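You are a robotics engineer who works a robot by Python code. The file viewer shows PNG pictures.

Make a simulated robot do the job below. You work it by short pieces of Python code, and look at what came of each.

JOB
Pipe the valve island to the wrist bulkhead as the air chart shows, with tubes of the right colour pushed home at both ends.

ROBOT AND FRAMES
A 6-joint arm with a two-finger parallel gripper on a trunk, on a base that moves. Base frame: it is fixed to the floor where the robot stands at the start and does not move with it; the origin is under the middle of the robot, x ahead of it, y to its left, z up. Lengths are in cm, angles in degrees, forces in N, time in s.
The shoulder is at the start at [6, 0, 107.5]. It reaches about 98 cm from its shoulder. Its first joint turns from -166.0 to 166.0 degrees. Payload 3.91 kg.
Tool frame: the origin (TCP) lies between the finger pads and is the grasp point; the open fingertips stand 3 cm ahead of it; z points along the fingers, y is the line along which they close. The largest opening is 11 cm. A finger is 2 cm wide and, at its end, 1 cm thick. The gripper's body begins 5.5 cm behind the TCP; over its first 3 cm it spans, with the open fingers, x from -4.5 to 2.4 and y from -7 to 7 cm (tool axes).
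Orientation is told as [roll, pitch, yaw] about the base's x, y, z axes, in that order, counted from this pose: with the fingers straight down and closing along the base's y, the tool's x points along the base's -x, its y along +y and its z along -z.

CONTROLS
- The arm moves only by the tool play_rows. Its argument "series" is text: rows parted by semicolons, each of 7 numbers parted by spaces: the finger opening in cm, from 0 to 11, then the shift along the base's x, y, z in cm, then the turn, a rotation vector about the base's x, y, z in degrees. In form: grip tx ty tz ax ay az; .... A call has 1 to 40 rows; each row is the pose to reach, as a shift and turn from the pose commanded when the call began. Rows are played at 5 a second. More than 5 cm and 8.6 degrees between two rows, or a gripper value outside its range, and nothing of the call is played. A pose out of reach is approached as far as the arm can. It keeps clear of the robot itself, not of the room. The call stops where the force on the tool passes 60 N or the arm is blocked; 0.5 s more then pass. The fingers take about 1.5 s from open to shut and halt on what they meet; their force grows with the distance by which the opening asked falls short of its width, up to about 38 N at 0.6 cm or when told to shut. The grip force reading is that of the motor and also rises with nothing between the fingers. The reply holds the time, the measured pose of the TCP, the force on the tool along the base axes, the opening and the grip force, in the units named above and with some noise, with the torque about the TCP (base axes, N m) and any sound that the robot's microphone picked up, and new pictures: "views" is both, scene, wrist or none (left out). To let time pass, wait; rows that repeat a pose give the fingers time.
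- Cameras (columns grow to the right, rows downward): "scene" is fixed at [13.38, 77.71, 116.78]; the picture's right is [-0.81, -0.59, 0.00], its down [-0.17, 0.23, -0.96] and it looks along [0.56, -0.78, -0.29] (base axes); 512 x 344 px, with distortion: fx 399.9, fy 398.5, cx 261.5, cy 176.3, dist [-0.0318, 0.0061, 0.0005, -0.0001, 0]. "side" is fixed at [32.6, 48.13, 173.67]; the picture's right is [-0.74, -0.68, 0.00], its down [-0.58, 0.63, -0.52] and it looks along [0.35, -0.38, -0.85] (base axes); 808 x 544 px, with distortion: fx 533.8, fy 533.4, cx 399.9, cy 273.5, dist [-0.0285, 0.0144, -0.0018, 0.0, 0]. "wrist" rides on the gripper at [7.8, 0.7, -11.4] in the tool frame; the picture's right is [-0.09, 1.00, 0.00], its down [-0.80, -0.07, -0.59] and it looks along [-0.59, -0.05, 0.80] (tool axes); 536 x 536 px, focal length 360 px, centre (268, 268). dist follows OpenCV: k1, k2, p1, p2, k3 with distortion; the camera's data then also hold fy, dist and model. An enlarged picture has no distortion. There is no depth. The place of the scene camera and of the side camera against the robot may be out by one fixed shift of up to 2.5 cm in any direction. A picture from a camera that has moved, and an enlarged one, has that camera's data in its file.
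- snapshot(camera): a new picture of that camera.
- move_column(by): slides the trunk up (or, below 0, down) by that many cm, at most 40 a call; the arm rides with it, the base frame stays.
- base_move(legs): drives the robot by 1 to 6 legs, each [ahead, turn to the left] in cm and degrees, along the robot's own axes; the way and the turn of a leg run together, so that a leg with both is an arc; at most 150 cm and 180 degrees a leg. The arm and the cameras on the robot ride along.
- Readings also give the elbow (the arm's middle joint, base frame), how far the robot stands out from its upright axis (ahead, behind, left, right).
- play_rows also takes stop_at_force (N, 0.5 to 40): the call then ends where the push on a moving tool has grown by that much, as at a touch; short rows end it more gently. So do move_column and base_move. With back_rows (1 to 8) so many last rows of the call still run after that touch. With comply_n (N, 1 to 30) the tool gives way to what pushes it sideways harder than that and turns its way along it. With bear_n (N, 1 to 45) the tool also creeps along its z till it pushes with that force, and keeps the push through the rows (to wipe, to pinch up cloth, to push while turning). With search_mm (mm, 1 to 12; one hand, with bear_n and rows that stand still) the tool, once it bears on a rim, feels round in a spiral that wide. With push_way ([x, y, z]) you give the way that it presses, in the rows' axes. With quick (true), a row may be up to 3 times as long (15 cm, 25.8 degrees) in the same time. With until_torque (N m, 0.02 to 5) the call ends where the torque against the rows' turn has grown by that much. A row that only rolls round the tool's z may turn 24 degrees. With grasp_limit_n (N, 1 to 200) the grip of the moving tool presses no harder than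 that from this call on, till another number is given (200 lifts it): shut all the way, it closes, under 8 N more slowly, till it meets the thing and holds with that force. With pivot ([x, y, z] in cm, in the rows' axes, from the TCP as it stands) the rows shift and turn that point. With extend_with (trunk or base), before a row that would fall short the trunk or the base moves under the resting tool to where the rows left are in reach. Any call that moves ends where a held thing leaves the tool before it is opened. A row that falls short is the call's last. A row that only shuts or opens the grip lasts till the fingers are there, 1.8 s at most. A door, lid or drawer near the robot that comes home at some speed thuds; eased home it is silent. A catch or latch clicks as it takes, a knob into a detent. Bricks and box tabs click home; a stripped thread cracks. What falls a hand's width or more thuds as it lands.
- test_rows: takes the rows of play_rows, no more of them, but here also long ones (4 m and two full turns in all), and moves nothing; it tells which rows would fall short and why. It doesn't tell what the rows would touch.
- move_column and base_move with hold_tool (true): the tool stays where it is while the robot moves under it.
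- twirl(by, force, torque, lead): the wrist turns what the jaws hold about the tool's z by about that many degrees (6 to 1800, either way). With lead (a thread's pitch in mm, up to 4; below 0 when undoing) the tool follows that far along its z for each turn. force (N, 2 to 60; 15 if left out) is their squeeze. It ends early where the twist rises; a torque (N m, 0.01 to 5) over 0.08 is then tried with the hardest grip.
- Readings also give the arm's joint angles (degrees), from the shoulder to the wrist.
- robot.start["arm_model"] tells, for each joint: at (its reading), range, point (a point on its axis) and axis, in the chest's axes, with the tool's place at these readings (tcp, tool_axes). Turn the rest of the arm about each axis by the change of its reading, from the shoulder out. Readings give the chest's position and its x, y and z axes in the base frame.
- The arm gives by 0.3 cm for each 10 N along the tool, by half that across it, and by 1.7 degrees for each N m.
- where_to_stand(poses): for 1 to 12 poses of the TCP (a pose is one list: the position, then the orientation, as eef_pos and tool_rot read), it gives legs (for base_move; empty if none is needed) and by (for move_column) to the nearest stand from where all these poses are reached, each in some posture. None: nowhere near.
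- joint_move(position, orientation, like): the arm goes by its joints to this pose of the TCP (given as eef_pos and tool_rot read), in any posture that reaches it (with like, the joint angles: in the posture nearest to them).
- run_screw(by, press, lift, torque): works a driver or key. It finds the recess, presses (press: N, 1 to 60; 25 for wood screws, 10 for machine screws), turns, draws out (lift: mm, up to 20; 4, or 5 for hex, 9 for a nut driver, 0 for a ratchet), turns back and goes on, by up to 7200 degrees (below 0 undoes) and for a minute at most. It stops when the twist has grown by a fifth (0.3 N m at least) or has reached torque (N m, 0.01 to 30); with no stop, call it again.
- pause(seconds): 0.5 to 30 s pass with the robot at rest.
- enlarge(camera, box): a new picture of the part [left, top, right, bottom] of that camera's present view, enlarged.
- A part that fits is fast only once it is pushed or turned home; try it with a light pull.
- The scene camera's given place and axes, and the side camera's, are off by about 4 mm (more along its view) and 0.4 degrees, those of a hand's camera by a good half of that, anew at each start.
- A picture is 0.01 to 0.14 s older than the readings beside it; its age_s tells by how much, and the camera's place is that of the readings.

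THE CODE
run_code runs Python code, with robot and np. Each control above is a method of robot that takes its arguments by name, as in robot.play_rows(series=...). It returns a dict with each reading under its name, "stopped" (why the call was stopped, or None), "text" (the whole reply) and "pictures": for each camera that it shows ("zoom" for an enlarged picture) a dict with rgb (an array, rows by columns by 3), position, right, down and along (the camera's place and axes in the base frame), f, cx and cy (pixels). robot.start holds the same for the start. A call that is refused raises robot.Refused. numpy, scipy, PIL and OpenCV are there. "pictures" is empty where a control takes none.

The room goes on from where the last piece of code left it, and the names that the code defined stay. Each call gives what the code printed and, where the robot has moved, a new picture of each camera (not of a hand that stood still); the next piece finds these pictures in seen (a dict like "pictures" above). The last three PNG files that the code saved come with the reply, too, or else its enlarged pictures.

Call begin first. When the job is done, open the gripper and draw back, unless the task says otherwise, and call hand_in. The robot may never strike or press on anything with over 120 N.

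Request:
begin()

```text
The code runs in /workdir/runs/start0.
time_s: 0.0
eef_pos: [32.53, -28.04, 108.69]
tool_rot: [0.0, 0.0, 0.1]
wrist_force: [0.5, 0.3, 0.4]
ft_torque: [-0.01, -0.02, 0.0]
grip_width: 11.03
grip_force: 0.0
joint angles: [46.8, 3.3, 0.0, 121.5, 0.0, 55.2, -46.8]
elbow: [10.19, -4.36, 147.32]
trunk travel left (down, up): [-50.0, 11.0]
robot x, y, heading: [-0.02, -0.16, 0.2]
stands out: [38.2, 26.0, 26.3, 35.2]
chest position: [0.0, -0.06, 107.47]
chest axes: [[1.0, 0.0001, 0.0], [-0.0001, 1.0, 0.0], [0.0, 0.0, 1.0]]
at 0 s; pictures: scene, wrist, side
```

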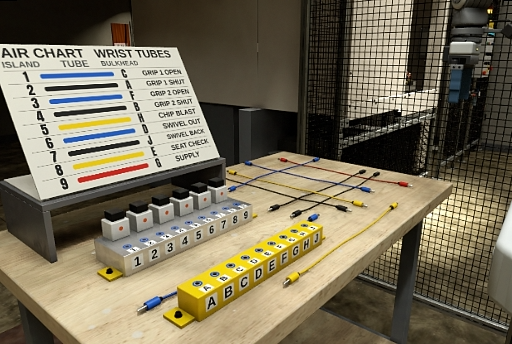

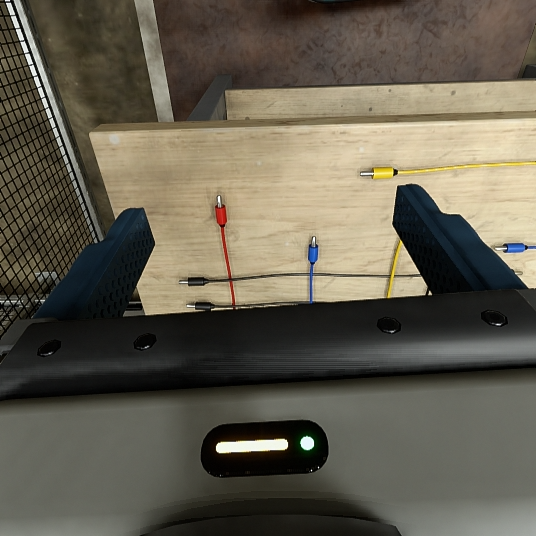

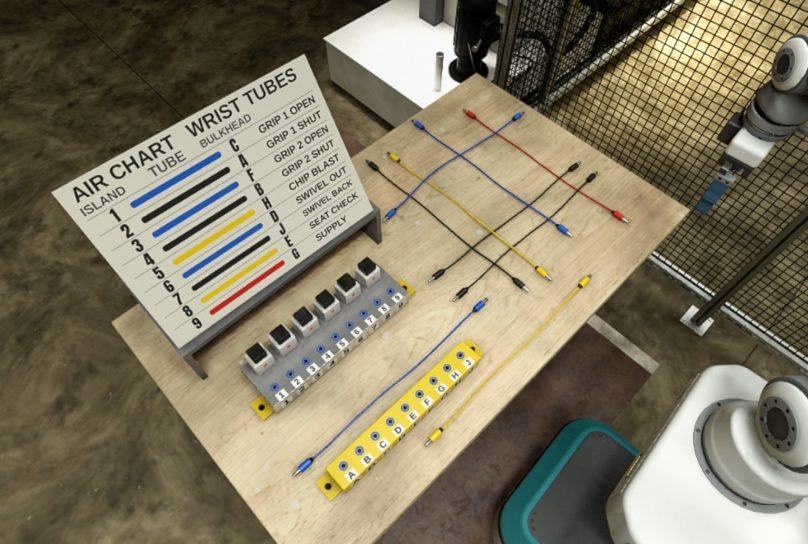

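```python
import json
print({k:v for k,v in robot.start.items() if k not in ('pictures','text')})
for c,p in robot.start['pictures'].items():
    print(c,{k:v for k,v in p.items() if k!='rgb'})
r=robot.enlarge(camera='side',box=[40,40,400,380])
r=robot.enlarge(camera='side',box=[230,240,510,520])
r=robot.enlarge(camera='side',box=[350,80,650,340])
print(r)
```

```text
{'stopped': None, 'time_s': 0.0, 'eef_pos': [32.53, -28.04, 108.69], 'tool_rot': [0.0, 0.0, 0.1], 'wrist_force': [0.5, 0.3, 0.4], 'ft_torque': [-0.01, -0.02, 0.0], 'grip_width': 11.03, 'grip_force': 0.0, 'joint angles': [46.8, 3.3, 0.0, 121.5, 0.0, 55.2, -46.8], 'elbow': [10.19, -4.36, 147.32], 'trunk travel left (down, up)': [-50.0, 11.0], 'robot x, y, heading': [-0.02, -0.16, 0.2], 'stands out': [38.2, 26.0, 26.3, 35.2], 'chest position': [0.0, -0.06, 107.47], 'chest axes': [[1.0, 0.0001, 0.0], [-0.0001, 1.0, 0.0], [0.0, 0.0, 1.0]], 'arm_model': {'at': [46.82, 3.29, 0.0, 121.51, -0.01, 55.2, -46.82], 'range': [[-164.0, 164.0], [-84.0, 118.0], [0.0, 0.0], [2.0, 147.0], [-164.0, 164.0], [-115.0, 115.0], [-172.0, 172.0]], 'point': [[6.0, 0.0, -15.98], [6.0, 0.0, 0.02], [6.47, -0.5, 12.0], [10.15, -4.42, 39.73], [18.28, -13.09, 36.08], [32.42, -28.15, 21.72], [32.42, -28.15, 14.72]], 'axis': [[0.0, 0.0, -1.0], [0.7292, 0.6843, 0.0], [0.0, 0.0, 0.0], [0.7292, 0.6843, 0.0], [0.5619, -0.5988, -0.5707], [0.7291, 0.6844, -0.0001], [0.0, 0.0, -1.0]], 'slides': [False, False, False, False, False, False, False], 'tcp': [32.41, -28.15, 1.22], 'tool_axes': [[-1.0, 0.0, 0.0], [0.0, 1.0, 0.0], [0.0, 0.0, -1.0]]}}
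scene {'position': array([ 13.38,  77.71, 116.78]), 'right': array([-0.8103, -0.5861,  0.    ]), 'down': array([-0.1698,  0.2347, -0.9571]), 'along': array([ 0.5609, -0.7755, -0.2897]), 'f': 399.9, 'cx': 261.5, 'cy': 176.3, 'fy': 398.5, 'dist': array([-0.0318,  0.0061,  0.0005, -0.0001,  0.    ]), 'model': 'radial', 'age_s': 0.07}
wrist {'position': array([ 24.61, -27.47, 120.04]), 'right': array([ 0.0876,  0.9961, -0.    ]), 'down': array([ 0.8019, -0.0705,  0.5934]), 'along': array([ 0.5911, -0.052 , -0.805 ]), 'f': 360.0, 'cx': 268.0, 'cy': 268.0, 'age_s': 0.037}
side {'position': array([ 32.6 ,  48.13, 173.67]), 'right': array([-0.7358, -0.6771,  0.    ]), 'down': array([-0.5777,  0.6278, -0.5216]), 'along': array([ 0.3532, -0.3838, -0.8532]), 'f': 533.8, 'cx': 399.9, 'cy': 273.5, 'fy': 533.4, 'dist': array([-0.0285,  0.0144, -0.0018,  0.    ,  0.    ]), 'model': 'radial', 'age_s': 0.05}
{'stopped': None, 'text': '2.08 times; it has an f, cx and cy of its own', '2.08 times; it has an f, cx and cy of its own': '', 'pictures': {'zoom': {'position': array([ 32.6 ,  48.13, 173.67]), 'right': array([-0.7358, -0.6771,  0.    ]), 'down': array([-0.5777,  0.6278, -0.5216]), 'along': array([ 0.3532, -0.3838, -0.8532]), 'f': 1110.8, 'cx': 193.9, 'cy': 405.0, 'age_s': 0.05, 'rgb': array([[[185, 183, 166],
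        [185, 183, 165],
        [184, 183, 164],
        ...,
        [145, 131,  92],
        [146, 131,  96],
        [ 86,  72,  41]],

       [[184, 183, 166],
        [185, 183, 166],
        [184, 182, 165],
        ...,
        [138, 123,  86],
        [141, 127,  90],
        [147, 133,  97]],

       [[184, 182, 165],
        [184, 182, 165],
        [185, 182, 165],
        ...,
        [133, 119,  82],
        [131, 118,  80],
        [133, 120,  82]],

       ...,

       [[131, 130, 124],
        [133, 132, 127],
        [133, 132, 126],
        ...,
        [ 43,  37,  21],
        [ 45,  40,  23],
        [ 44,  40,  22]],

       [[134, 132, 127],
        [133, 131, 126],
        [133, 132, 126],
        ...,
        [ 42,  37,  20],
        [ 43,  38,  21],
        [ 45,  40,  23]],

       [[134, 132, 127],
        [133, 131, 126],
        [133, 131, 125],
        ...,
        [ 43,  37,  20],
        [ 40,  35,  18],
        [ 43,  37,  20]]], shape=(545, 808, 3), dtype=uint8)}}}
at 0 s; pictures: 002_zoom.png, 003_zoom.png, 004_zoom.png
```

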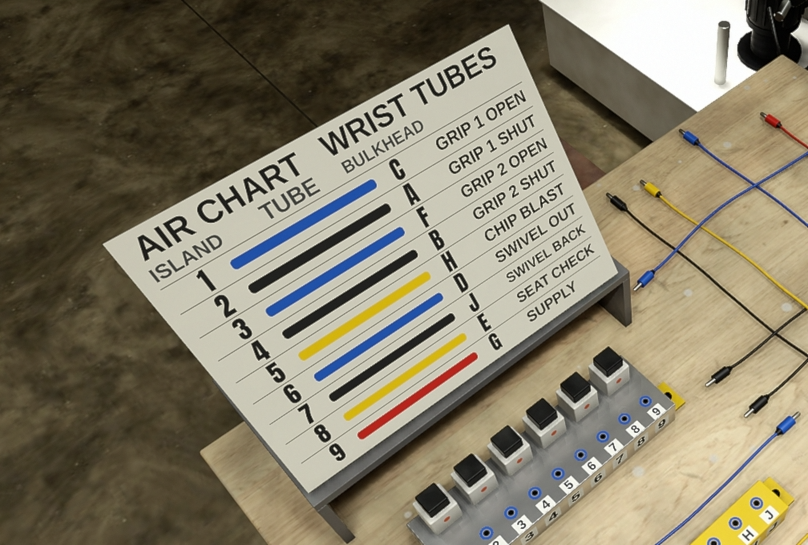

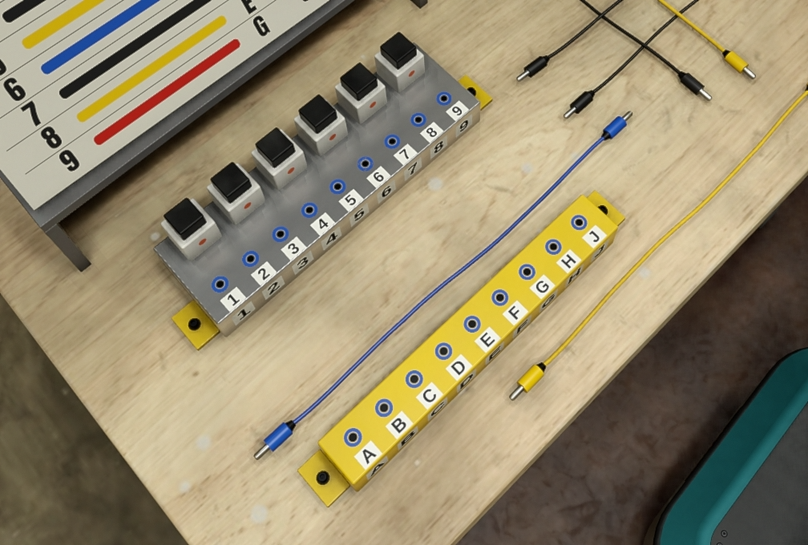

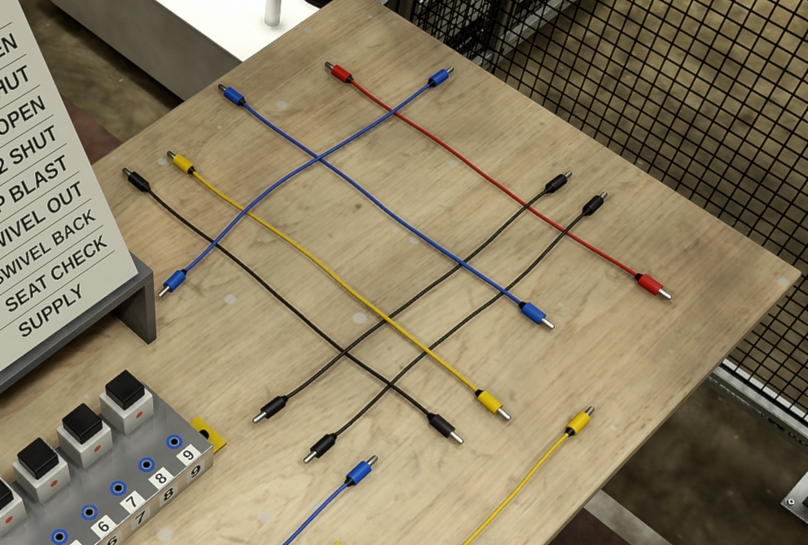

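```python
r=robot.enlarge(camera='scene',box=[0,40,230,200])
r=robot.enlarge(camera='scene',box=[80,170,340,335])
r=robot.enlarge(camera='scene',box=[125,265,225,335])
```

```text
at 0 s; pictures: 005_zoom.png, 006_zoom.png, 007_zoom.png
```

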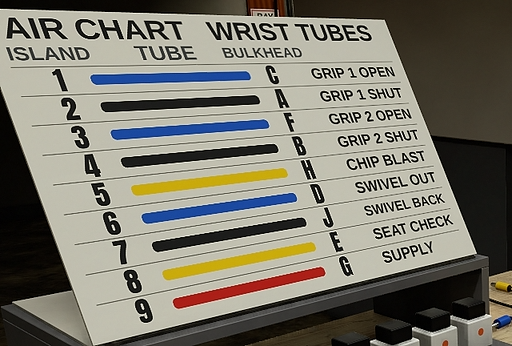

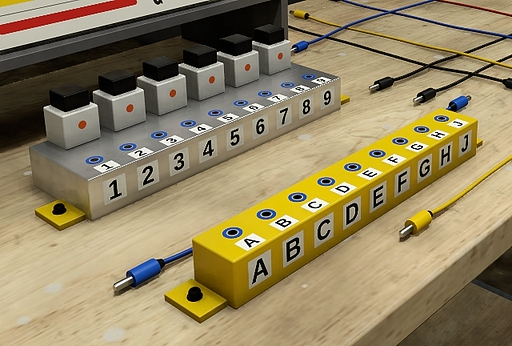

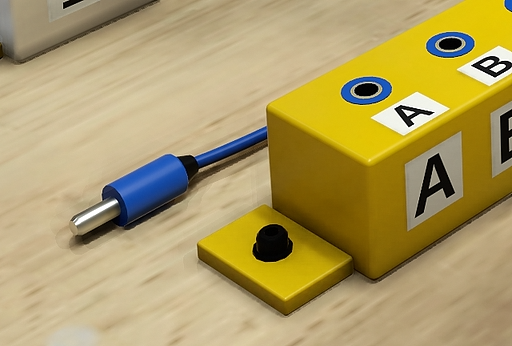

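```python
import cv2, time
from PIL import Image, ImageDraw
from scipy.spatial.transform import Rotation as Rot
np.set_printoptions(precision=2,suppress=True,linewidth=160)
def ray(p,u,v):
    fx=p['f'];fy=p.get('fy',fx)
    if 'dist' in p and p['dist'] is not None:
        K=np.array([[fx,0,p['cx']],[0,fy,p['cy']],[0,0,1.]])
        x,y=cv2.undistortPoints(np.array([[[u,v]]],float),K,np.array(p['dist'],float)).ravel()
    else: x=(u-p['cx'])/fx;y=(v-p['cy'])/fy
    d=np.array(p['along'])+x*np.array(p['right'])+y*np.array(p['down'])
    return np.array(p['position'],float),d/np.linalg.norm(d)
def proj(p,P):
    P=np.atleast_2d(np.array(P,float))-np.array(p['position'])
    z=P@np.array(p['along']);x=P@np.array(p['right'])/z;y=P@np.array(p['down'])/z
    if 'dist' in p and p['dist'] is not None:
        k1,k2,p1,p2,k3=p['dist'];r2=x*x+y*y;s=1+k1*r2+k2*r2*r2+k3*r2**3
        x,y=x*s+2*p1*x*y+p2*(r2+2*x*x),y*s+p1*(r2+2*y*y)+2*p2*x*y
    return np.squeeze(np.stack([p['cx']+p['f']*x,p['cy']+p.get('fy',p['f'])*y],-1))
def onz(p,u,v,z):
    o,d=ray(p,u,v);return o+d*(z-o[2])/d[2]
def tri(rays):
    A=np.zeros((3,3));b=np.zeros(3)
    for o,d in rays:
        M=np.eye(3)-np.outer(d,d);A+=M;b+=M@o
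    P=np.linalg.solve(A,b)
    return P,[float(np.linalg.norm(np.cross(P-o,d))) for o,d in rays]
S=robot.start['pictures']
sc,sd,wr=S['scene'],S['side'],S['wrist']
for n,a,b in [('A',(198,283.5),(343.5,466)),('J',(305,224.5),(460,355.5)),('1',(126.5,246),(274.5,386.5)),('9',(236,205),(391,291)),('red tip',(412,186),(629,221)),('yel tip',(284,286),(425,446))]:
    print(n,tri([ray(sc,*a),ray(sd,*b)]))
print('red tip', tri([ray(wr,219,194),ray(sd,629,221)]),tri([ray(wr,219,194),ray(sc,412,186)]))
print('corner', tri([ray(wr,89,132),ray(sd,688,211)]),tri([ray(sc,453,182),ray(sd,688,211)]))
for b in [(112,322),(477,73),(688,211),(390,544),(280,544)]: print(b,onz(sd,*b,75))
```

```text
A (array([51.63, 40.94, 84.24]), [0.018546829990406615, 0.01854682999038552])
J (array([49.66, 13.25, 84.46]), [0.2972421585451494, 0.2972421585451585])
1 (array([70.04, 39.87, 84.51]), [0.15387104394816564, 0.15387104394813986])
9 (array([68.26, 11.85, 84.02]), [0.04472049097772149, 0.04472049097773005])
red tip (array([ 43.06, -38.12,  80.1 ]), [0.408573590667902, 0.40857359066789933])
yel tip (array([44.42, 28.7 , 80.23]), [0.15084985596098285, 0.15084985596099357])
red tip (array([ 42.31, -34.89,  82.62]), [0.9587484976460315, 0.9587484976460324]) (array([ 41.84, -34.7 ,  81.31]), [0.07163665784958582, 0.07163665784958205])
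corner (array([ 34.42, -47.28,  81.64]), [0.7221132572340384, 0.7221132572340385]) (array([ 34.4 , -49.93,  79.88]), [0.7377604406115293, 0.7377604406115391])
(112, 322) [109.22  52.74  75.  ]
(477, 73) [102.35 -59.8   75.  ]
(688, 211) [ 35.23 -54.73  75.  ]
(390, 544) [38.88 43.74 75.  ]
(280, 544) [52.32 56.18 75.  ]
at 0 s; pictures: none, as the robot has not moved
```

```python
R0=np.diag([-1.,1,-1])
def R_of(rpy): return Rot.from_euler('xyz',rpy,degrees=True).as_matrix()@R0
def rpy_of(R): return Rot.from_matrix(R@R0.T).as_euler('xyz',degrees=True)
ST={'p':np.array(robot.start['eef_pos'],float),'R':R_of(robot.start['tool_rot']),'g':11.0,'r':robot.start}
def upd(r):
    ST['r']=r
    if 'eef_pos' in r:
        ST['p']=np.array(r['eef_pos'],float);ST['R']=R_of(r['tool_rot'])
    return r
def brief(r=None,tag=''):
    r=r or ST['r']
    print(tag,'t',r.get('time_s'),'p',r['eef_pos'],'rot',r['tool_rot'],'F',r['wrist_force'],'T',r['ft_torque'],'g',r['grip_width'],r['grip_force'],'J',r['joint angles'],'STOP' if r['stopped'] else '',r['stopped'] or '', [ (k,v) for k,v in r.items() if 'sound' in k or 'hear' in k])
def mkrows(way,step=3.0,astep=6.0):
    # way: list of (p,R,g)
    p0,Rs=ST['p'],ST['R'];pa,Ra,ga=p0,Rs,ST['g'];rows=[]
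    for (p,R,g) in way:
        p=pa if p is None else np.array(p,float);R=Ra if R is None else R;g=ga if g is None else g
        rv=Rot.from_matrix(R@Ra.T).as_rotvec()
        n=max(1,int(np.ceil(max(np.linalg.norm(p-pa)/step,np.degrees(np.linalg.norm(rv))/astep)-1e-6)))
        for i in range(1,n+1):
            t=i/n;rows.append((pa+(p-pa)*t,Rot.from_rotvec(rv*t).as_matrix()@Ra,g))
        pa,Ra,ga=p,R,g
    return rows
def ser(rows):
    p0,Rs=ST['p'],ST['R']
    return ';'.join(' '.join('%.3f'%x for x in [g,*(p-p0),*np.degrees(Rot.from_matrix(R@Rs.T).as_rotvec())]) for p,R,g in rows)
def play(way,step=3.0,astep=6.0,views='none',**kw):
    rows=mkrows(way,step,astep)
    while rows:
        ch,rows=rows[:40],rows[40:]
        r=upd(robot.play_rows(series=ser(ch),views=views if not rows else 'none',**kw));ST['g']=ch[-1][2]
        if r['stopped']: break
    return r
def go(p=None,R=None,g=None,**kw): return play([(p,R,g)],**kw)
def snap(c='wrist'): return robot.snapshot(camera=c)['pictures'][c]
def zoom(c,box): return robot.enlarge(camera=c,box=[int(round(x)) for x in box])['pictures']['zoom']
def save(p,name,s=1):
    im=Image.fromarray(p['rgb'] if isinstance(p,dict) else p)
    if s!=1: im=im.resize((int(im.width*s),int(im.height*s)),Image.LANCZOS)
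    im.save(name)
r=go([45,-25,112],R_of([0,0,0]));brief()
V=[snap()];save(V[-1],'a.png',1.5)
r=go([58,-25,112],R_of([0,0,0]));brief()
V.append(snap());save(V[-1],'b.png',1.5)
r=go([52,26,110],R_of([0,0,0]));brief()
V.append(snap());save(V[-1],'c.png',1.5)
print(r['text'])
```

```text
t 1.5 p [45.03, -24.95, 111.88] rot [0.0, 0.1, 0.1] F [-0.3, 0.7, -0.2] T [-0.03, 0.0, 0.01] g 11.03 0.0 J [32.7, 11.5, 0.0, 105.6, -0.1, 63.0, -32.7]   []
 t 3.0 p [57.79, -25.2, 112.05] rot [0.0, 0.1, 0.0] F [-1.1, 0.5, -0.4] T [-0.03, 0.01, 0.0] g 11.03 0.1 J [25.9, 27.0, 0.0, 82.5, -0.1, 70.7, -25.9]   []
 t 7.1 p [52.14, 25.96, 110.12] rot [-0.1, 0.0, 0.1] F [0.6, 0.0, 0.2] T [0.0, 0.01, 0.02] g 11.03 0.0 J [-29.4, 21.3, 0.0, 94.6, 0.0, 64.2, 29.4]   []
time_s: 7.1
eef_pos: [52.14, 25.96, 110.12]
tool_rot: [-0.1, 0.0, 0.1]
wrist_force: [0.6, 0.0, 0.2]
ft_torque: [0.0, 0.01, 0.02]
grip_width: 11.03
grip_force: 0.0
joint angles: [-29.4, 21.3, 0.0, 94.6, 0.0, 64.2, 29.4]
elbow: [21.79, 8.82, 143.54]
joints allow a turn about the tool's z of: [140.0, -200.0]
trunk travel left (down, up): [-50.0, 11.0]
robot x, y, heading: [-0.02, -0.16, 0.2]
stands out: [57.7, 26.0, 33.0, 26.3]
chest position: [0.01, -0.05, 107.47]
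chest axes: [[1.0, 0.0001, -0.0001], [-0.0001, 1.0, -0.0001], [0.0001, 0.0001, 1.0]]
at 7 s; pictures: scene, wrist, side, a.png, b.png, c.png
```

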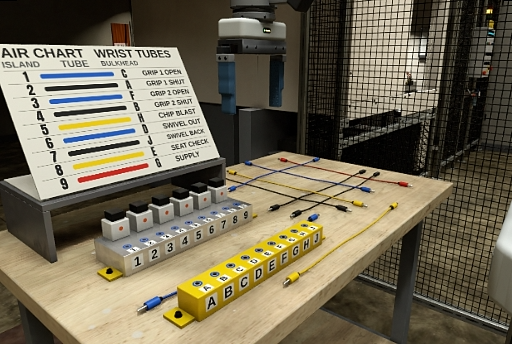

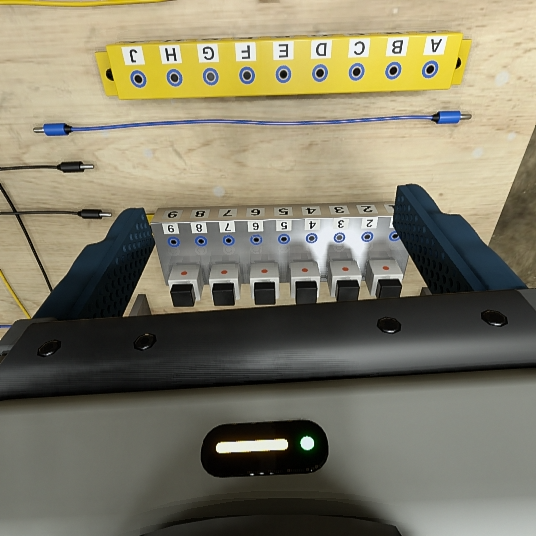

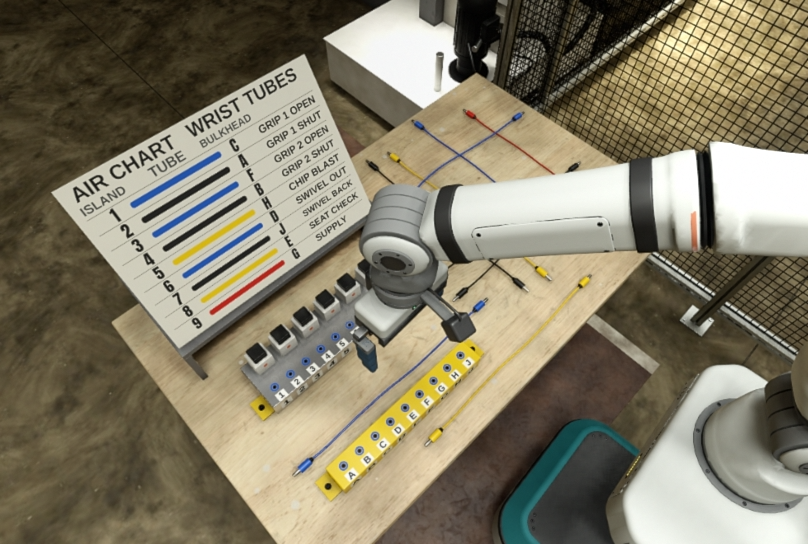

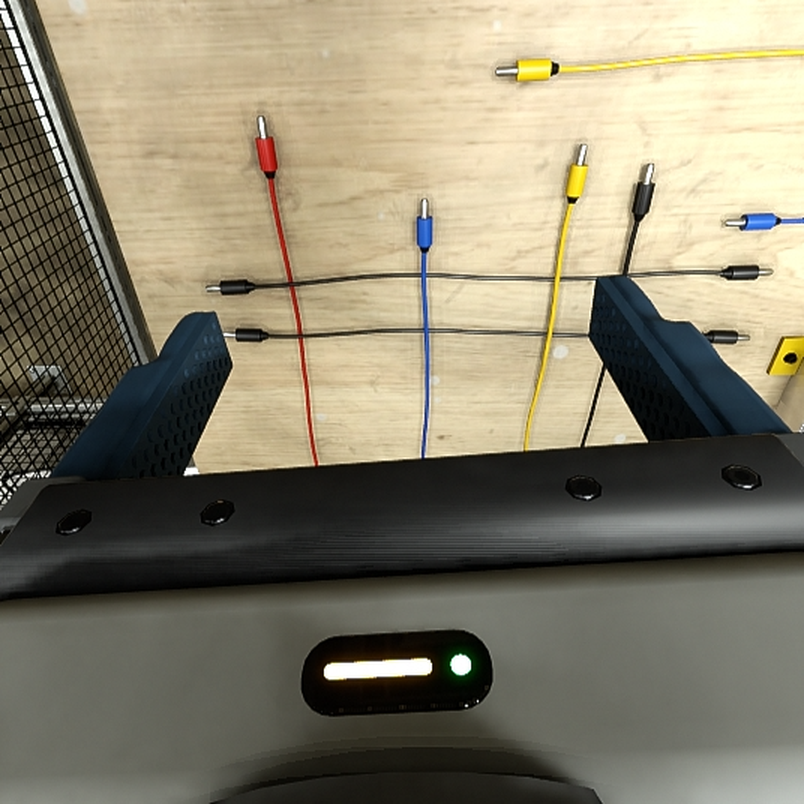

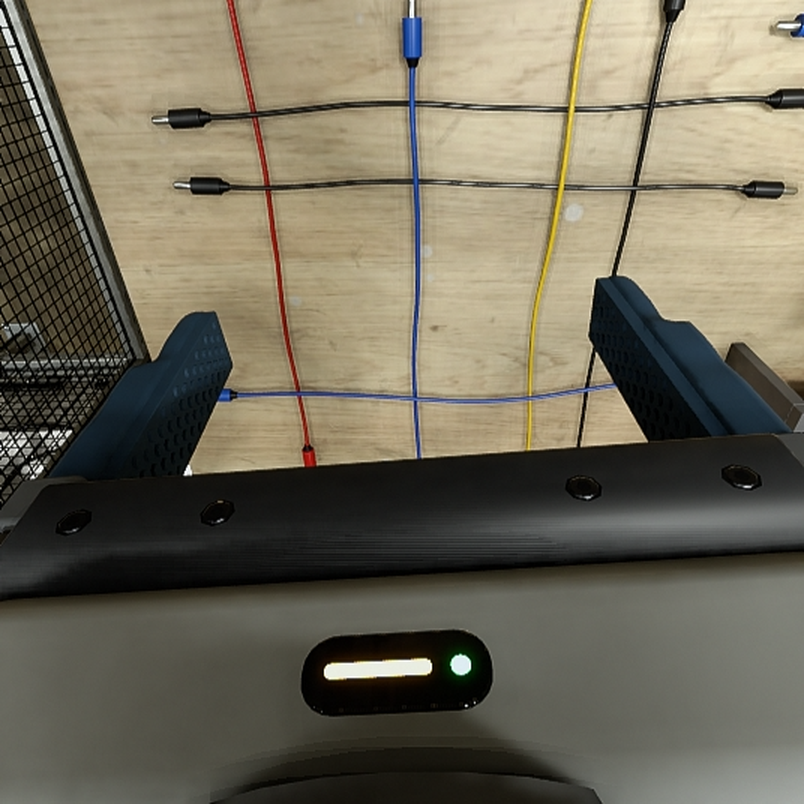

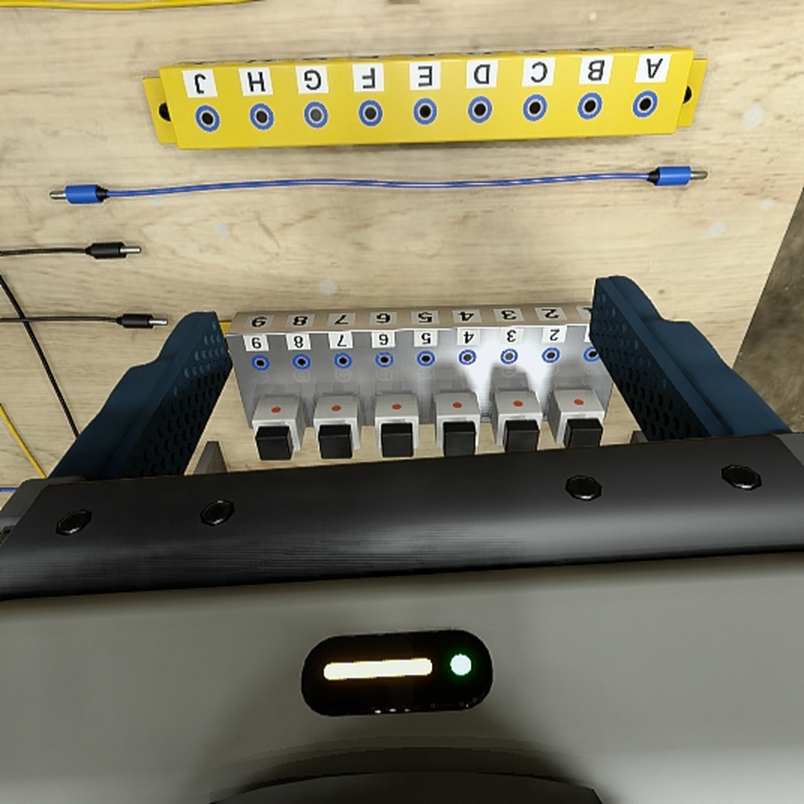

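```python
LET='ABCDEFGHJ'
p=V[2]
a=onz(p,430,69.5,85.5);j=onz(p,138,79,85.5);o1=onz(p,395,235.5,85.5);o9=onz(p,174,241.5,85.5)
print(a,j,o1,o9,np.linalg.norm(a-j)/8,np.linalg.norm(o1-o9)/8)
print(tri([ray(V[0],262/1.5,115/1.5),ray(wr,219,194)]))
print(tri([ray(V[0],206/1.5,289/1.5),ray(V[1],152/1.5,120/1.5)]))
print(tri([ray(V[0],773/1.5,272/1.5),ray(V[2],141/1.5,250/1.5)]))
print(tri([ray(V[0],723/1.5,223/1.5),ray(V[2],50/1.5,195/1.5)]))
t=time.time();z=zoom('wrist',[380,20,480,140]);print(time.time()-t,z['rgb'].shape,{k:v for k,v in z.items() if k!='rgb'})
print({k:v for k,v in p.items() if k!='rgb'})
z=zoom('wrist',[240,200,340,310])
```

```text
[50.43 40.43 85.5 ] [48.93 14.55 85.5 ] [67.48 39.44 85.5 ] [66.06 13.62 85.5 ] 3.2401664529728307 3.2328209937840264
(array([ 42.61, -35.01,  79.77]), [0.020744436107795857, 0.02074443610781414])
(array([ 55.17, -42.95,  80.33]), [0.054847043369668516, 0.05484704336967998])
(array([58.04,  4.9 , 80.29]), [0.1225640230973733, 0.12256402309736807])
(array([53.46, -0.3 , 80.2 ]), [0.08994968099904364, 0.0899496809990343])
1.181739091873169 (536, 536, 3) {'position': array([ 44.4 ,  26.63, 121.43]), 'right': array([ 0.09,  1.  , -0.  ]), 'down': array([ 0.8 , -0.07,  0.59]), 'along': array([ 0.59, -0.05, -0.8 ]), 'f': 1608.2, 'cx': -455.6, 'cy': 1107.7, 'age_s': 0.034}
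{'position': array([ 44.4 ,  26.63, 121.43]), 'right': array([ 0.09,  1.  , -0.  ]), 'down': array([ 0.8 , -0.07,  0.59]), 'along': array([ 0.59, -0.05, -0.8 ]), 'f': 360.0, 'cx': 268.0, 'cy': 268.0, 'age_s': 0.034}
at 7 s; pictures: 015_zoom.png, 016_zoom.png
```

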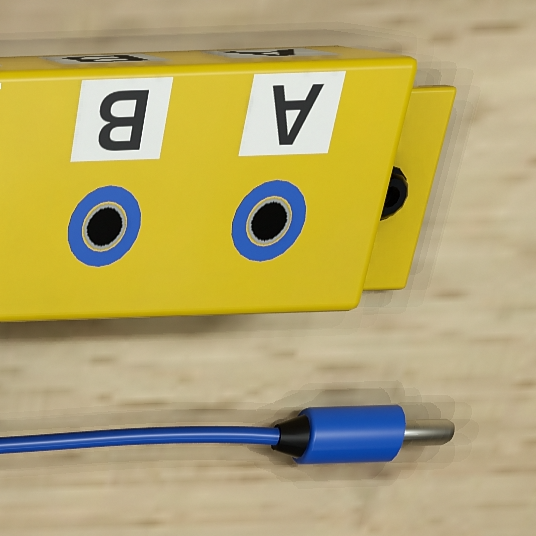

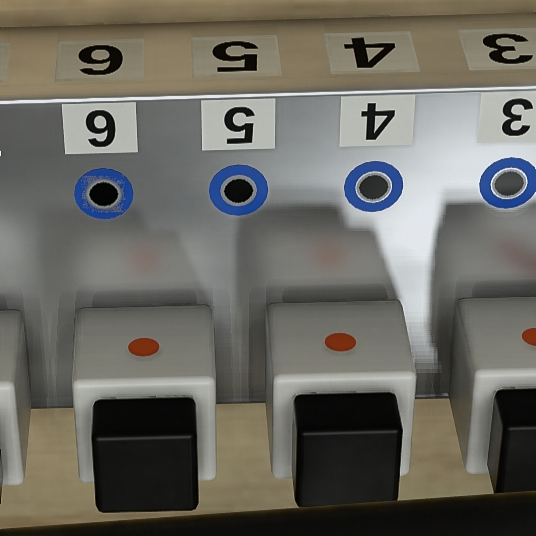

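```python
def blobs(p,minA=12):
    im=p['rgb'].astype(np.float32)
    b=im[...,2]-0.5*(im[...,0]+im[...,1])
    m=((b>35)&(im[...,2]>1.35*im[...,0])).astype(np.uint8)
    cs,h=cv2.findContours(m,cv2.RETR_CCOMP,cv2.CHAIN_APPROX_NONE)
    out=[]
    for i,c in enumerate(cs):
        if h[0][i][3]!=-1 or h[0][i][2]==-1 or len(c)<12: continue
        A=cv2.contourArea(c)
        if A<minA: continue
        (u,v),(w,hh),an=cv2.fitEllipse(c)
        if abs(np.pi*w*hh/4/A-1)>0.06: continue
        out.append((u,v,w,hh))
    return out
SZ=83.6
S0={}
for i,L in enumerate(LET): S0[L]=onz(V[2],430,69.5,SZ)+(onz(V[2],138,79,SZ)-onz(V[2],430,69.5,SZ))*i/8
for i in range(9): S0[str(i+1)]=onz(V[2],395,235.5,SZ)+(onz(V[2],174,241.5,SZ)-onz(V[2],395,235.5,SZ))*i/8
OBS=[]
def survey(S0,tag):
    p=snap();r=ST['r']
    uv={k:proj(p,P) for k,P in S0.items()}
    todo={k for k,q in uv.items() if 12<q[0]<524 and 12<q[1]<300}
    got={}
    while todo:
        k=min(todo,key=lambda k:uv[k][0]);W=170
        l=np.clip(uv[k][0]-18,0,536-W);grp=[q for q in todo if uv[q][0]<l+W-14 and abs(uv[q][1]-uv[k][1])<65]
        t=np.clip(np.mean([uv[q][1] for q in grp+[k]])-W/2,0,536-W)
        z=zoom('wrist',[l,t,l+W,t+W])
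        for (u,v,w,h) in blobs(z,150):
            for q in S0:
                if np.linalg.norm(proj(z,S0[q])-[u,v])<0.9*max(w,h) and q not in got:
                    got[q]=((u-z['cx'])/z['f'],(v-z['cy'])/z['f'],max(w,h)/z['f'])
        todo-=set(grp+[k])
    OBS.append(dict(tag=tag,cam={k:v for k,v in p.items() if k!='rgb'},p=ST['p'].copy(),R=ST['R'].copy(),got=got))
    print(tag,sorted(got))
    return p
survey(S0,'v0')
for i,(P,e) in enumerate([([52,34,100],[0,0,0]),([52,19,100],[0,0,0]),([62,19,102],[0,0,0]),([62,34,102],[0,0,0])]):
    go(P,R_of(e));robot.pause(seconds=0.5);q=survey(S0,'v%d'%(i+1));brief()
```

```text
v0 ['2', '3', '4', '5', '6', '7', '8', '9', 'A', 'B', 'C', 'D', 'E', 'F', 'G', 'H', 'J']
v1 ['1', '2', '3', '4', '5', '6', '7', 'A', 'B', 'C', 'D', 'E', 'F', 'G', 'H']
 t 8.6 p [51.9, 33.99, 99.91] rot [0.1, -0.3, -0.5] F [0.0, 0.1, 0.4] T [-0.01, -0.03, -0.02] g 11.03 0.2 J [-36.7, 32.9, 0.0, 92.9, -0.2, 53.9, 37.2]   []
v2 ['4', '5', '6', '7', '8', '9', 'C', 'D', 'E', 'F', 'G', 'H', 'J']
 t 10.5 p [51.97, 19.09, 99.99] rot [0.2, 0.1, 0.0] F [-0.3, -0.2, 0.6] T [-0.02, 0.04, 0.02] g 11.03 0.0 J [-22.4, 24.0, 0.0, 108.0, 0.1, 48.1, 22.3]   []
v3 ['1', '2', '3', '5', '6', '7', '8', '9']
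 t 12.2 p [62.12, 18.88, 102.14] rot [-0.1, 0.2, 0.0] F [0.5, 0.0, -0.5] T [0.0, 0.01, 0.02] g 11.03 0.1 J [-18.7, 34.1, 0.0, 86.9, 0.0, 59.2, 18.7]   []
v4 ['1', '2', '3', '4', '5', '6', '7', '8', '9']
 t 14.3 p [61.82, 34.17, 101.92] rot [-0.1, 0.1, 0.0] F [-0.7, 0.0, -0.1] T [0.02, -0.01, -0.04] g 11.03 0.0 J [-31.5, 43.4, 0.0, 70.6, -0.1, 66.2, 31.5]   []
at 15 s; pictures: scene, wrist, side, 048_zoom.png, 049_zoom.png, 050_zoom.png
```

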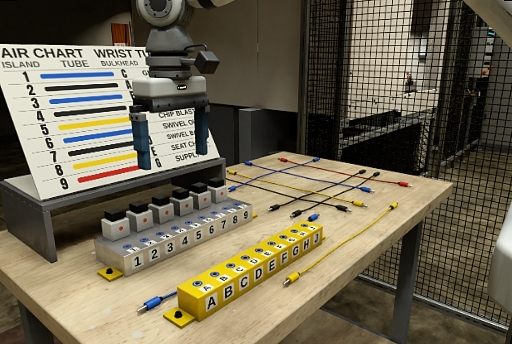

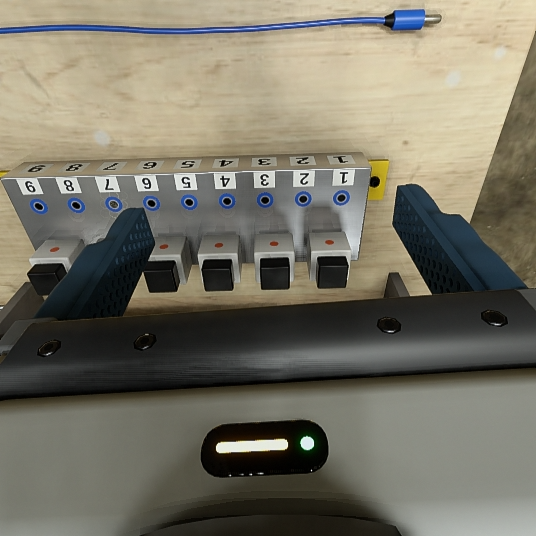

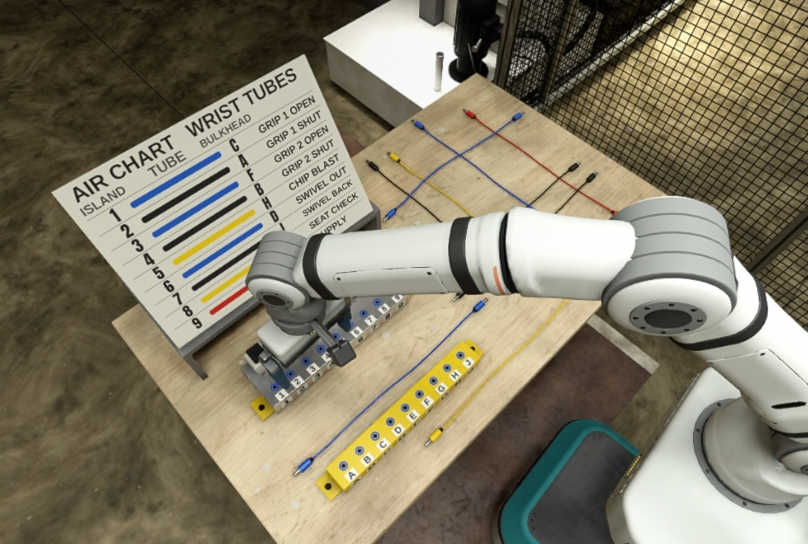

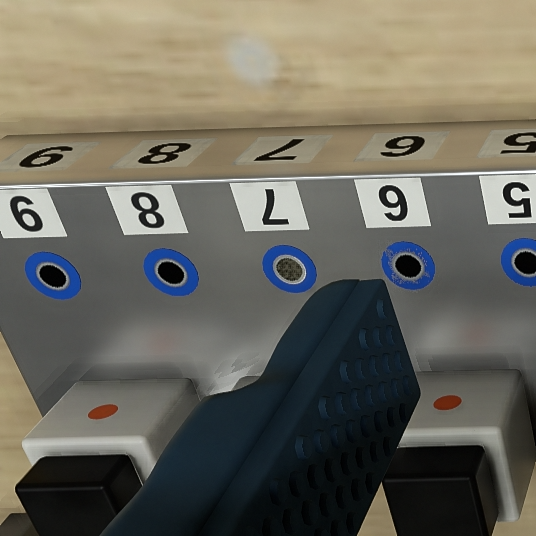

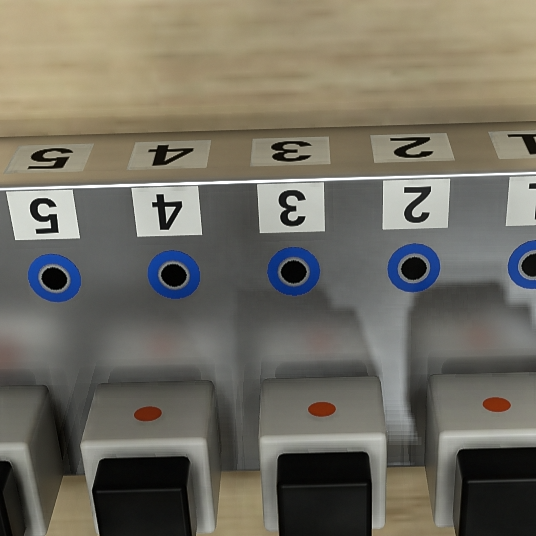

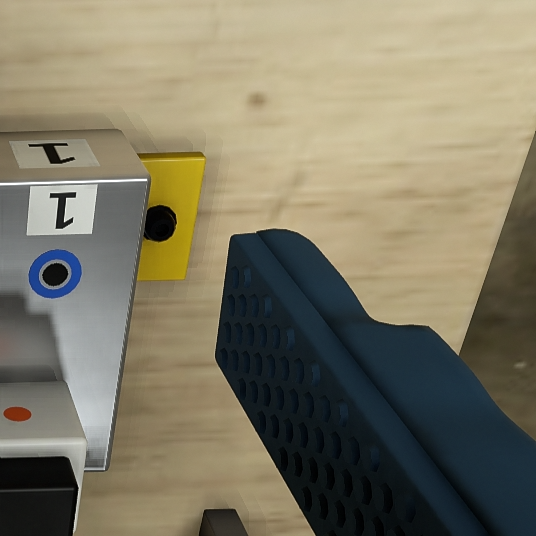

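```python
for i,(P,e) in enumerate([([52,26,102],[0,-25,0]),([46,26,100],[0,-40,0]),([55,26,102],[0,0,45]),([55,26,102],[0,0,90]),([55,26,102],[0,0,-45]),([55,26,102],[0,0,-90]),([56,26,102],[0,15,0])]):
    go(P,R_of(e));upd(robot.pause(seconds=0.5));q=survey(S0,'w%d'%(i+1));brief()
go([52,26,104],R_of([0,0,0]))
for o in OBS:
    c=o['cam'];Rc=np.stack([c['right'],c['down'],c['along']],1)
    print(o['tag'],o['R'].T@(c['position']-o['p']),np.degrees(Rot.from_matrix(o['R'].T@Rc).as_rotvec()))
```

```text
w1 ['1', '2', '3', '4', '5', '6', '7', '8', '9']
 t 16.7 p [52.13, 26.12, 102.0] rot [-0.1, -25.1, 0.5] F [0.2, 0.7, -0.5] T [0.0, -0.01, 0.0] g 11.03 0.1 J [-34.7, 19.2, 0.0, 115.7, -31.4, 27.5, 60.1]   []
w2 ['1', '2', '3', '4', '5', '6', '7', '8', '9', 'G', 'H', 'J']
 t 18.2 p [45.98, 25.74, 99.91] rot [0.4, -40.1, -0.5] F [0.3, 0.8, 0.8] T [-0.03, 0.01, 0.0] g 11.03 0.1 J [-43.9, 15.6, 0.0, 132.4, -88.6, 26.5, 125.2]   []
w3 ['2', '3', '4', '5', '6', '7', '8', '9', 'B', 'C', 'D', 'E', 'F']
 t 21.1 p [55.05, 26.12, 102.05] rot [-0.1, -0.1, 44.9] F [0.1, -0.5, 0.4] T [-0.01, 0.04, -0.01] g 11.03 0.2 J [-28.1, 29.3, 0.0, 95.3, -0.1, 55.2, -16.8]   []
w4 ['1', '4', '5', '6', '7', 'A', 'B', 'C', 'D', 'E', 'F', 'G']
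 t 23.5 p [54.95, 26.06, 102.04] rot [0.0, -0.2, 90.3] F [0.0, 0.4, 0.6] T [0.04, -0.01, -0.01] g 11.03 0.0 J [-28.0, 29.3, 0.0, 95.5, 0.1, 55.1, -62.3]   []
w5 ['1', '2', '3', '5', '6', '7', '8', '9', 'D', 'E', 'F', 'G', 'H', 'J']
 t 29.0 p [54.95, 25.81, 101.94] rot [-0.3, 0.1, -44.9] F [0.3, -0.3, -0.3] T [0.0, 0.03, 0.01] g 11.03 0.1 J [-27.8, 29.4, 0.0, 95.4, 0.0, 55.4, 72.8]   []
w6 ['4', '5', '6', '9', 'D', 'E', 'F', 'G', 'H', 'J']
 t 31.5 p [55.07, 26.11, 102.01] rot [0.1, 0.1, -90.4] F [-0.5, 0.0, -0.1] T [0.01, -0.01, 0.0] g 11.03 0.1 J [-28.0, 29.4, 0.0, 95.2, 0.1, 55.2, 118.2]   []
w7 ['A', 'B', 'C', 'D', 'E', 'F', 'G', 'H', 'J']
 t 35.6 p [55.98, 25.96, 102.0] rot [0.5, 15.0, 0.1] F [0.0, 1.2, -0.1] T [-0.02, -0.01, -0.03] g 11.03 0.0 J [-25.1, 37.0, 0.0, 83.2, 7.0, 73.3, 22.2]   []
v0 [  7.74   0.66 -11.31] [-27.68 -30.11  91.56]
v1 [  7.7    0.81 -11.42] [-27.72 -30.14  91.54]
v2 [  7.77   0.52 -11.38] [-27.39 -30.32  91.4 ]
v3 [  7.95   0.64 -11.37] [-27.72 -30.25  91.37]
v4 [  7.55   0.64 -11.31] [-27.7  -30.14  91.56]
w1 [  7.63   0.45 -11.29] [-27.61 -30.17  91.54]
w2 [  7.75   0.63 -11.36] [-27.6  -30.14  91.48]
w3 [  7.87   0.74 -11.38] [-27.71 -30.21  91.55]
w4 [  7.8   0.7 -11.3] [-27.49 -29.96  91.58]
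w5 [  7.82   0.6  -11.34] [-27.76 -30.11  91.57]
w6 [  7.73   0.71 -11.35] [-27.55 -30.11  91.4 ]
w7 [  7.73   0.7  -11.34] [-27.63 -30.2   91.55]
at 37 s; pictures: scene, wrist, side, 102_zoom.png, 103_zoom.png, 104_zoom.png
```

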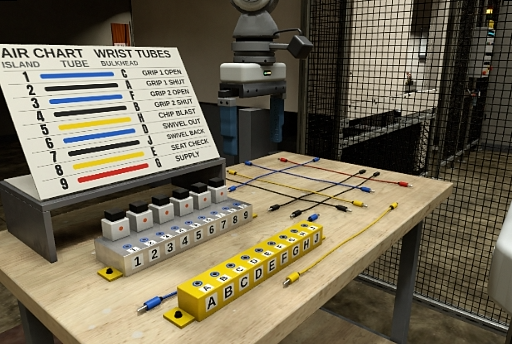

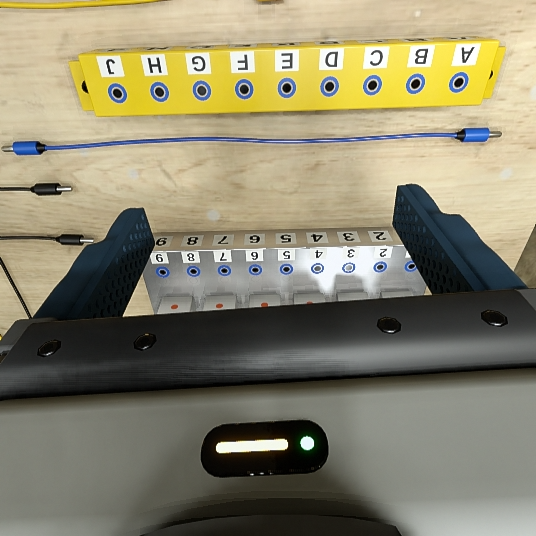

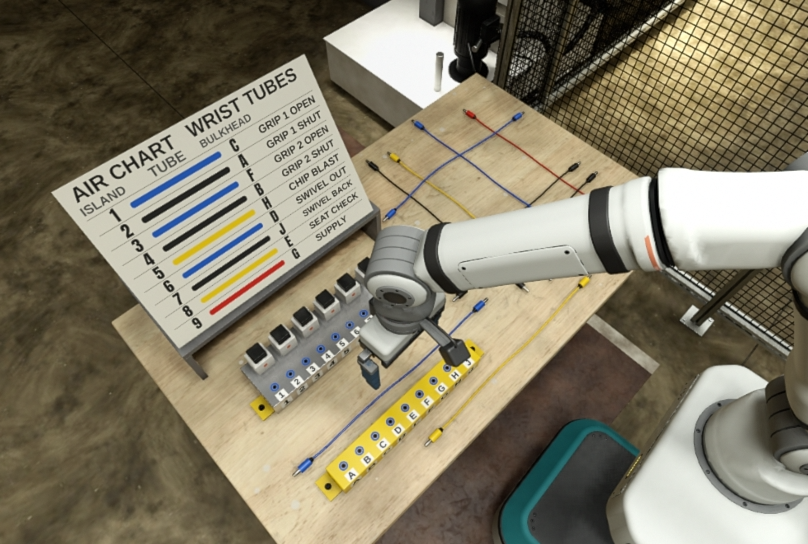

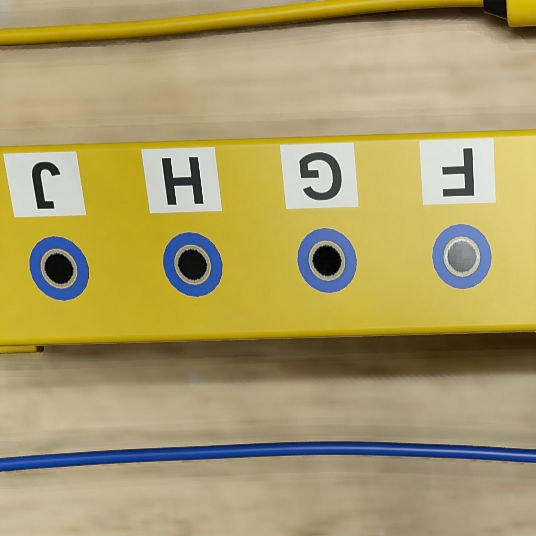

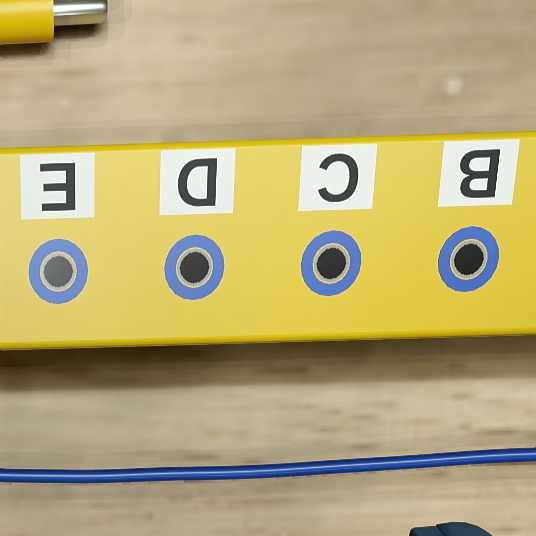

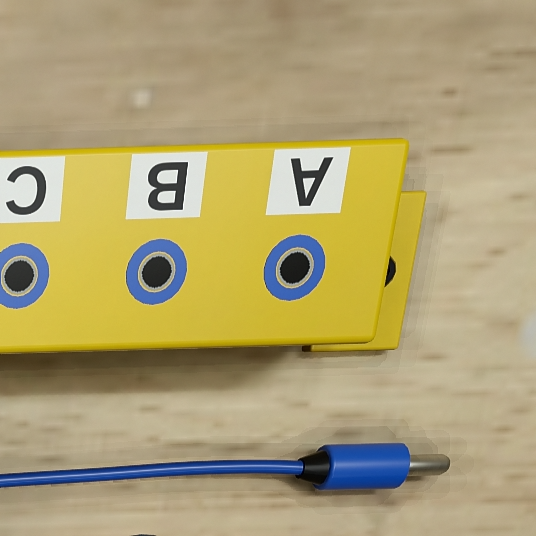

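```python
from scipy.optimize import least_squares
keys=list(S0)
def camRc(c): return np.stack([c['right'],c['down'],c['along']],1)
def res(x,full=False):
    dt=x[:3];dR=Rot.from_rotvec(np.radians(x[3:6])).as_matrix();fs=1+x[6]/100
    P={k:x[7+3*i:10+3*i] for i,k in enumerate(keys)};out=[];per=[]
    for o in OBS:
        c=o['cam'];Rc=camRc(c);pos=c['position']+Rc@dt;Rc=Rc@dR;e=[]
        for k,(a,b,w) in o['got'].items():
            q=Rc.T@(P[k]-pos);e+=[(fs*q[0]/q[2]-a)*360,(fs*q[1]/q[2]-b)*360]
        out+=e;per.append((o['tag'],np.mean(np.reshape(e,(-1,2)),0),np.std(np.reshape(e,(-1,2)),0)))
    if full: return per
    return np.r_[out,x[:3]/0.5,x[3:6]/0.5,x[6]/0.5]
x0=np.r_[np.zeros(7),np.concatenate([S0[k] for k in keys])]
s=least_squares(res,x0,loss='soft_l1',f_scale=0.5)
X=s.x;print(X[:7],np.std(s.fun))
for q in res(X,True): print(q)
SK={k:X[7+3*i:10+3*i] for i,k in enumerate(keys)}
for k in keys: print(k,SK[k])
```

```text
[-0.02  0.18 -0.34  0.13 -0.19  0.55 -0.13] 0.5256751883813836
('v0', array([-0.17,  0.06]), array([0.23, 0.14]))
('v1', array([ 0.08, -0.37]), array([0.18, 0.23]))
('v2', array([ 0.77, -0.13]), array([0.22, 0.15]))
('v3', array([-0.37,  0.23]), array([0.22, 0.22]))
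('v4', array([-0.24, -0.11]), array([0.17, 0.21]))
('w1', array([ 0.25, -0.5 ]), array([0.14, 0.11]))
('w2', array([-0.  ,  0.03]), array([0.08, 0.19]))
('w3', array([-0.8 , -0.05]), array([0.5 , 0.08]))
('w4', array([-0.23,  0.44]), array([0.37, 0.17]))
('w5', array([1.39, 0.36]), array([0.39, 0.18]))
('w6', array([-0.14,  0.52]), array([0.11, 0.19]))
('w7', array([-0.2 , -0.71]), array([0.11, 0.19]))
A [50.8  41.35 83.75]
B [50.52 37.88 83.9 ]
C [50.31 34.48 83.79]
D [50.05 31.05 83.82]
E [49.81 27.62 83.84]
F [49.58 24.2  83.85]
G [49.34 20.77 83.91]
H [49.11 17.36 83.91]
J [48.88 13.94 83.91]
1 [68.75 40.01 84.02]
2 [68.47 36.61 84.06]
3 [68.25 33.2  84.06]
4 [68.14 29.8  83.92]
5 [67.87 26.39 83.94]
6 [67.63 22.96 83.95]
7 [67.39 19.54 83.97]
8 [67.13 16.16 83.98]
9 [66.92 12.74 83.96]
at 37 s; pictures: none, as the robot has not moved
```

```python
def unpack(x):
    P={}
    for j,ks in enumerate([LET,'123456789']):
        c=x[7+5*j:12+5*j]
        for i,k in enumerate(ks): P[k]=np.array([c[0]-(i-4)*c[4]*np.sin(np.radians(c[3])),c[1]-(i-4)*c[4]*np.cos(np.radians(c[3])),c[2]])
    return P
def res2(x):
    dt=x[:3];dR=Rot.from_rotvec(np.radians(x[3:6])).as_matrix();P=unpack(x);out=[]
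    for n,o in enumerate(OBS):
        c=o['cam'];Rc=camRc(c);e=x[17+6*n:23+6*n]
        pos=c['position']+Rc@dt+e[:3];Rc=Rot.from_rotvec(np.radians(e[3:])).as_matrix()@Rc@dR
        for k,(a,b,w) in o['got'].items():
            q=Rc.T@(P[k]-pos);out+=[(q[0]/q[2]-a)*360/0.15,(q[1]/q[2]-b)*360/0.15]
        out+=list(e[:3]/0.06)+list(e[3:]/0.1)
    return np.r_[out,x[:3]/0.3,x[3:6]/0.3,x[6]]
x0=np.r_[X[:6],0,49.8,27.6,83.85,4,3.43,67.85,26.4,83.95,4,3.43,np.zeros(6*len(OBS))]
s=least_squares(res2,x0,loss='soft_l1');X2=s.x;print(X2[:17],np.std(s.fun))
cov=np.linalg.inv(s.jac.T@s.jac);print(np.sqrt(np.diag(cov))[:17])
print(X2[17:].reshape(-1,6))
SK=unpack(X2)
CDT=X2[:3].copy();CDR=Rot.from_rotvec(np.radians(X2[3:6])).as_matrix()
def fix(p):
    q=dict(p);Rc=camRc(p);q['position']=p['position']+Rc@CDT;Rc=Rc@CDR
    q['right'],q['down'],q['along']=Rc.T;return q
go([50,26,100],R_of([0,0,36]),1.3);go(g=1.3);upd(robot.pause(seconds=1));brief()
zoom('scene',[150,10,330,190])
go([50,26,100],R_of([0,0,-54]));brief()
zoom('scene',[150,10,330,190])
zoom('wrist',[170,130,370,330])
```

```text
[-0.11  0.17 -0.29  0.17  0.08  0.35  0.   49.81 27.6  83.94  3.63  3.41 67.84 26.45 83.96  3.64  3.41] 0.5427201724809968
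[0.04 0.07 0.12 0.07 0.09 0.1  1.   0.04 0.04 0.09 0.12 0.01 0.07 0.05 0.1  0.13 0.01]
[[ 0.   -0.02  0.07 -0.02  0.02 -0.06]
 [-0.02 -0.05 -0.04 -0.01  0.04  0.04]
 [ 0.01  0.06  0.01  0.04 -0.07  0.01]
 [ 0.04  0.01 -0.03  0.05 -0.03 -0.12]
 [-0.03  0.    0.01 -0.03  0.04  0.02]
 [-0.04  0.03 -0.    0.    0.05  0.04]
 [-0.    0.05 -0.01  0.04 -0.01 -0.07]
 [ 0.05 -0.03 -0.01 -0.04 -0.03  0.03]
 [ 0.01  0.01  0.01  0.08 -0.01 -0.02]
 [ 0.09  0.    0.    0.08 -0.04  0.  ]
 [-0.03 -0.03  0.03 -0.02 -0.   -0.  ]
 [-0.04 -0.02 -0.02 -0.01  0.05  0.11]]
 t 39.6 p [49.73, 25.98, 99.91] rot [-0.3, 0.0, 36.3] F [-0.7, -0.1, 0.2] T [0.02, 0.02, 0.04] g 1.34 0.1 J [-30.8, 25.5, 0.0, 105.6, -0.3, 48.9, -5.3]   []
 t 43.2 p [50.23, 26.06, 100.07] rot [0.2, 0.2, -54.2] F [-0.7, -0.7, -0.3] T [0.01, 0.01, 0.0] g 1.34 0.1 J [-30.5, 25.5, 0.0, 105.4, 0.3, 48.8, 84.6]   []
at 43 s; pictures: scene, wrist, side, 110_zoom.png, 112_zoom.png, 113_zoom.png
```

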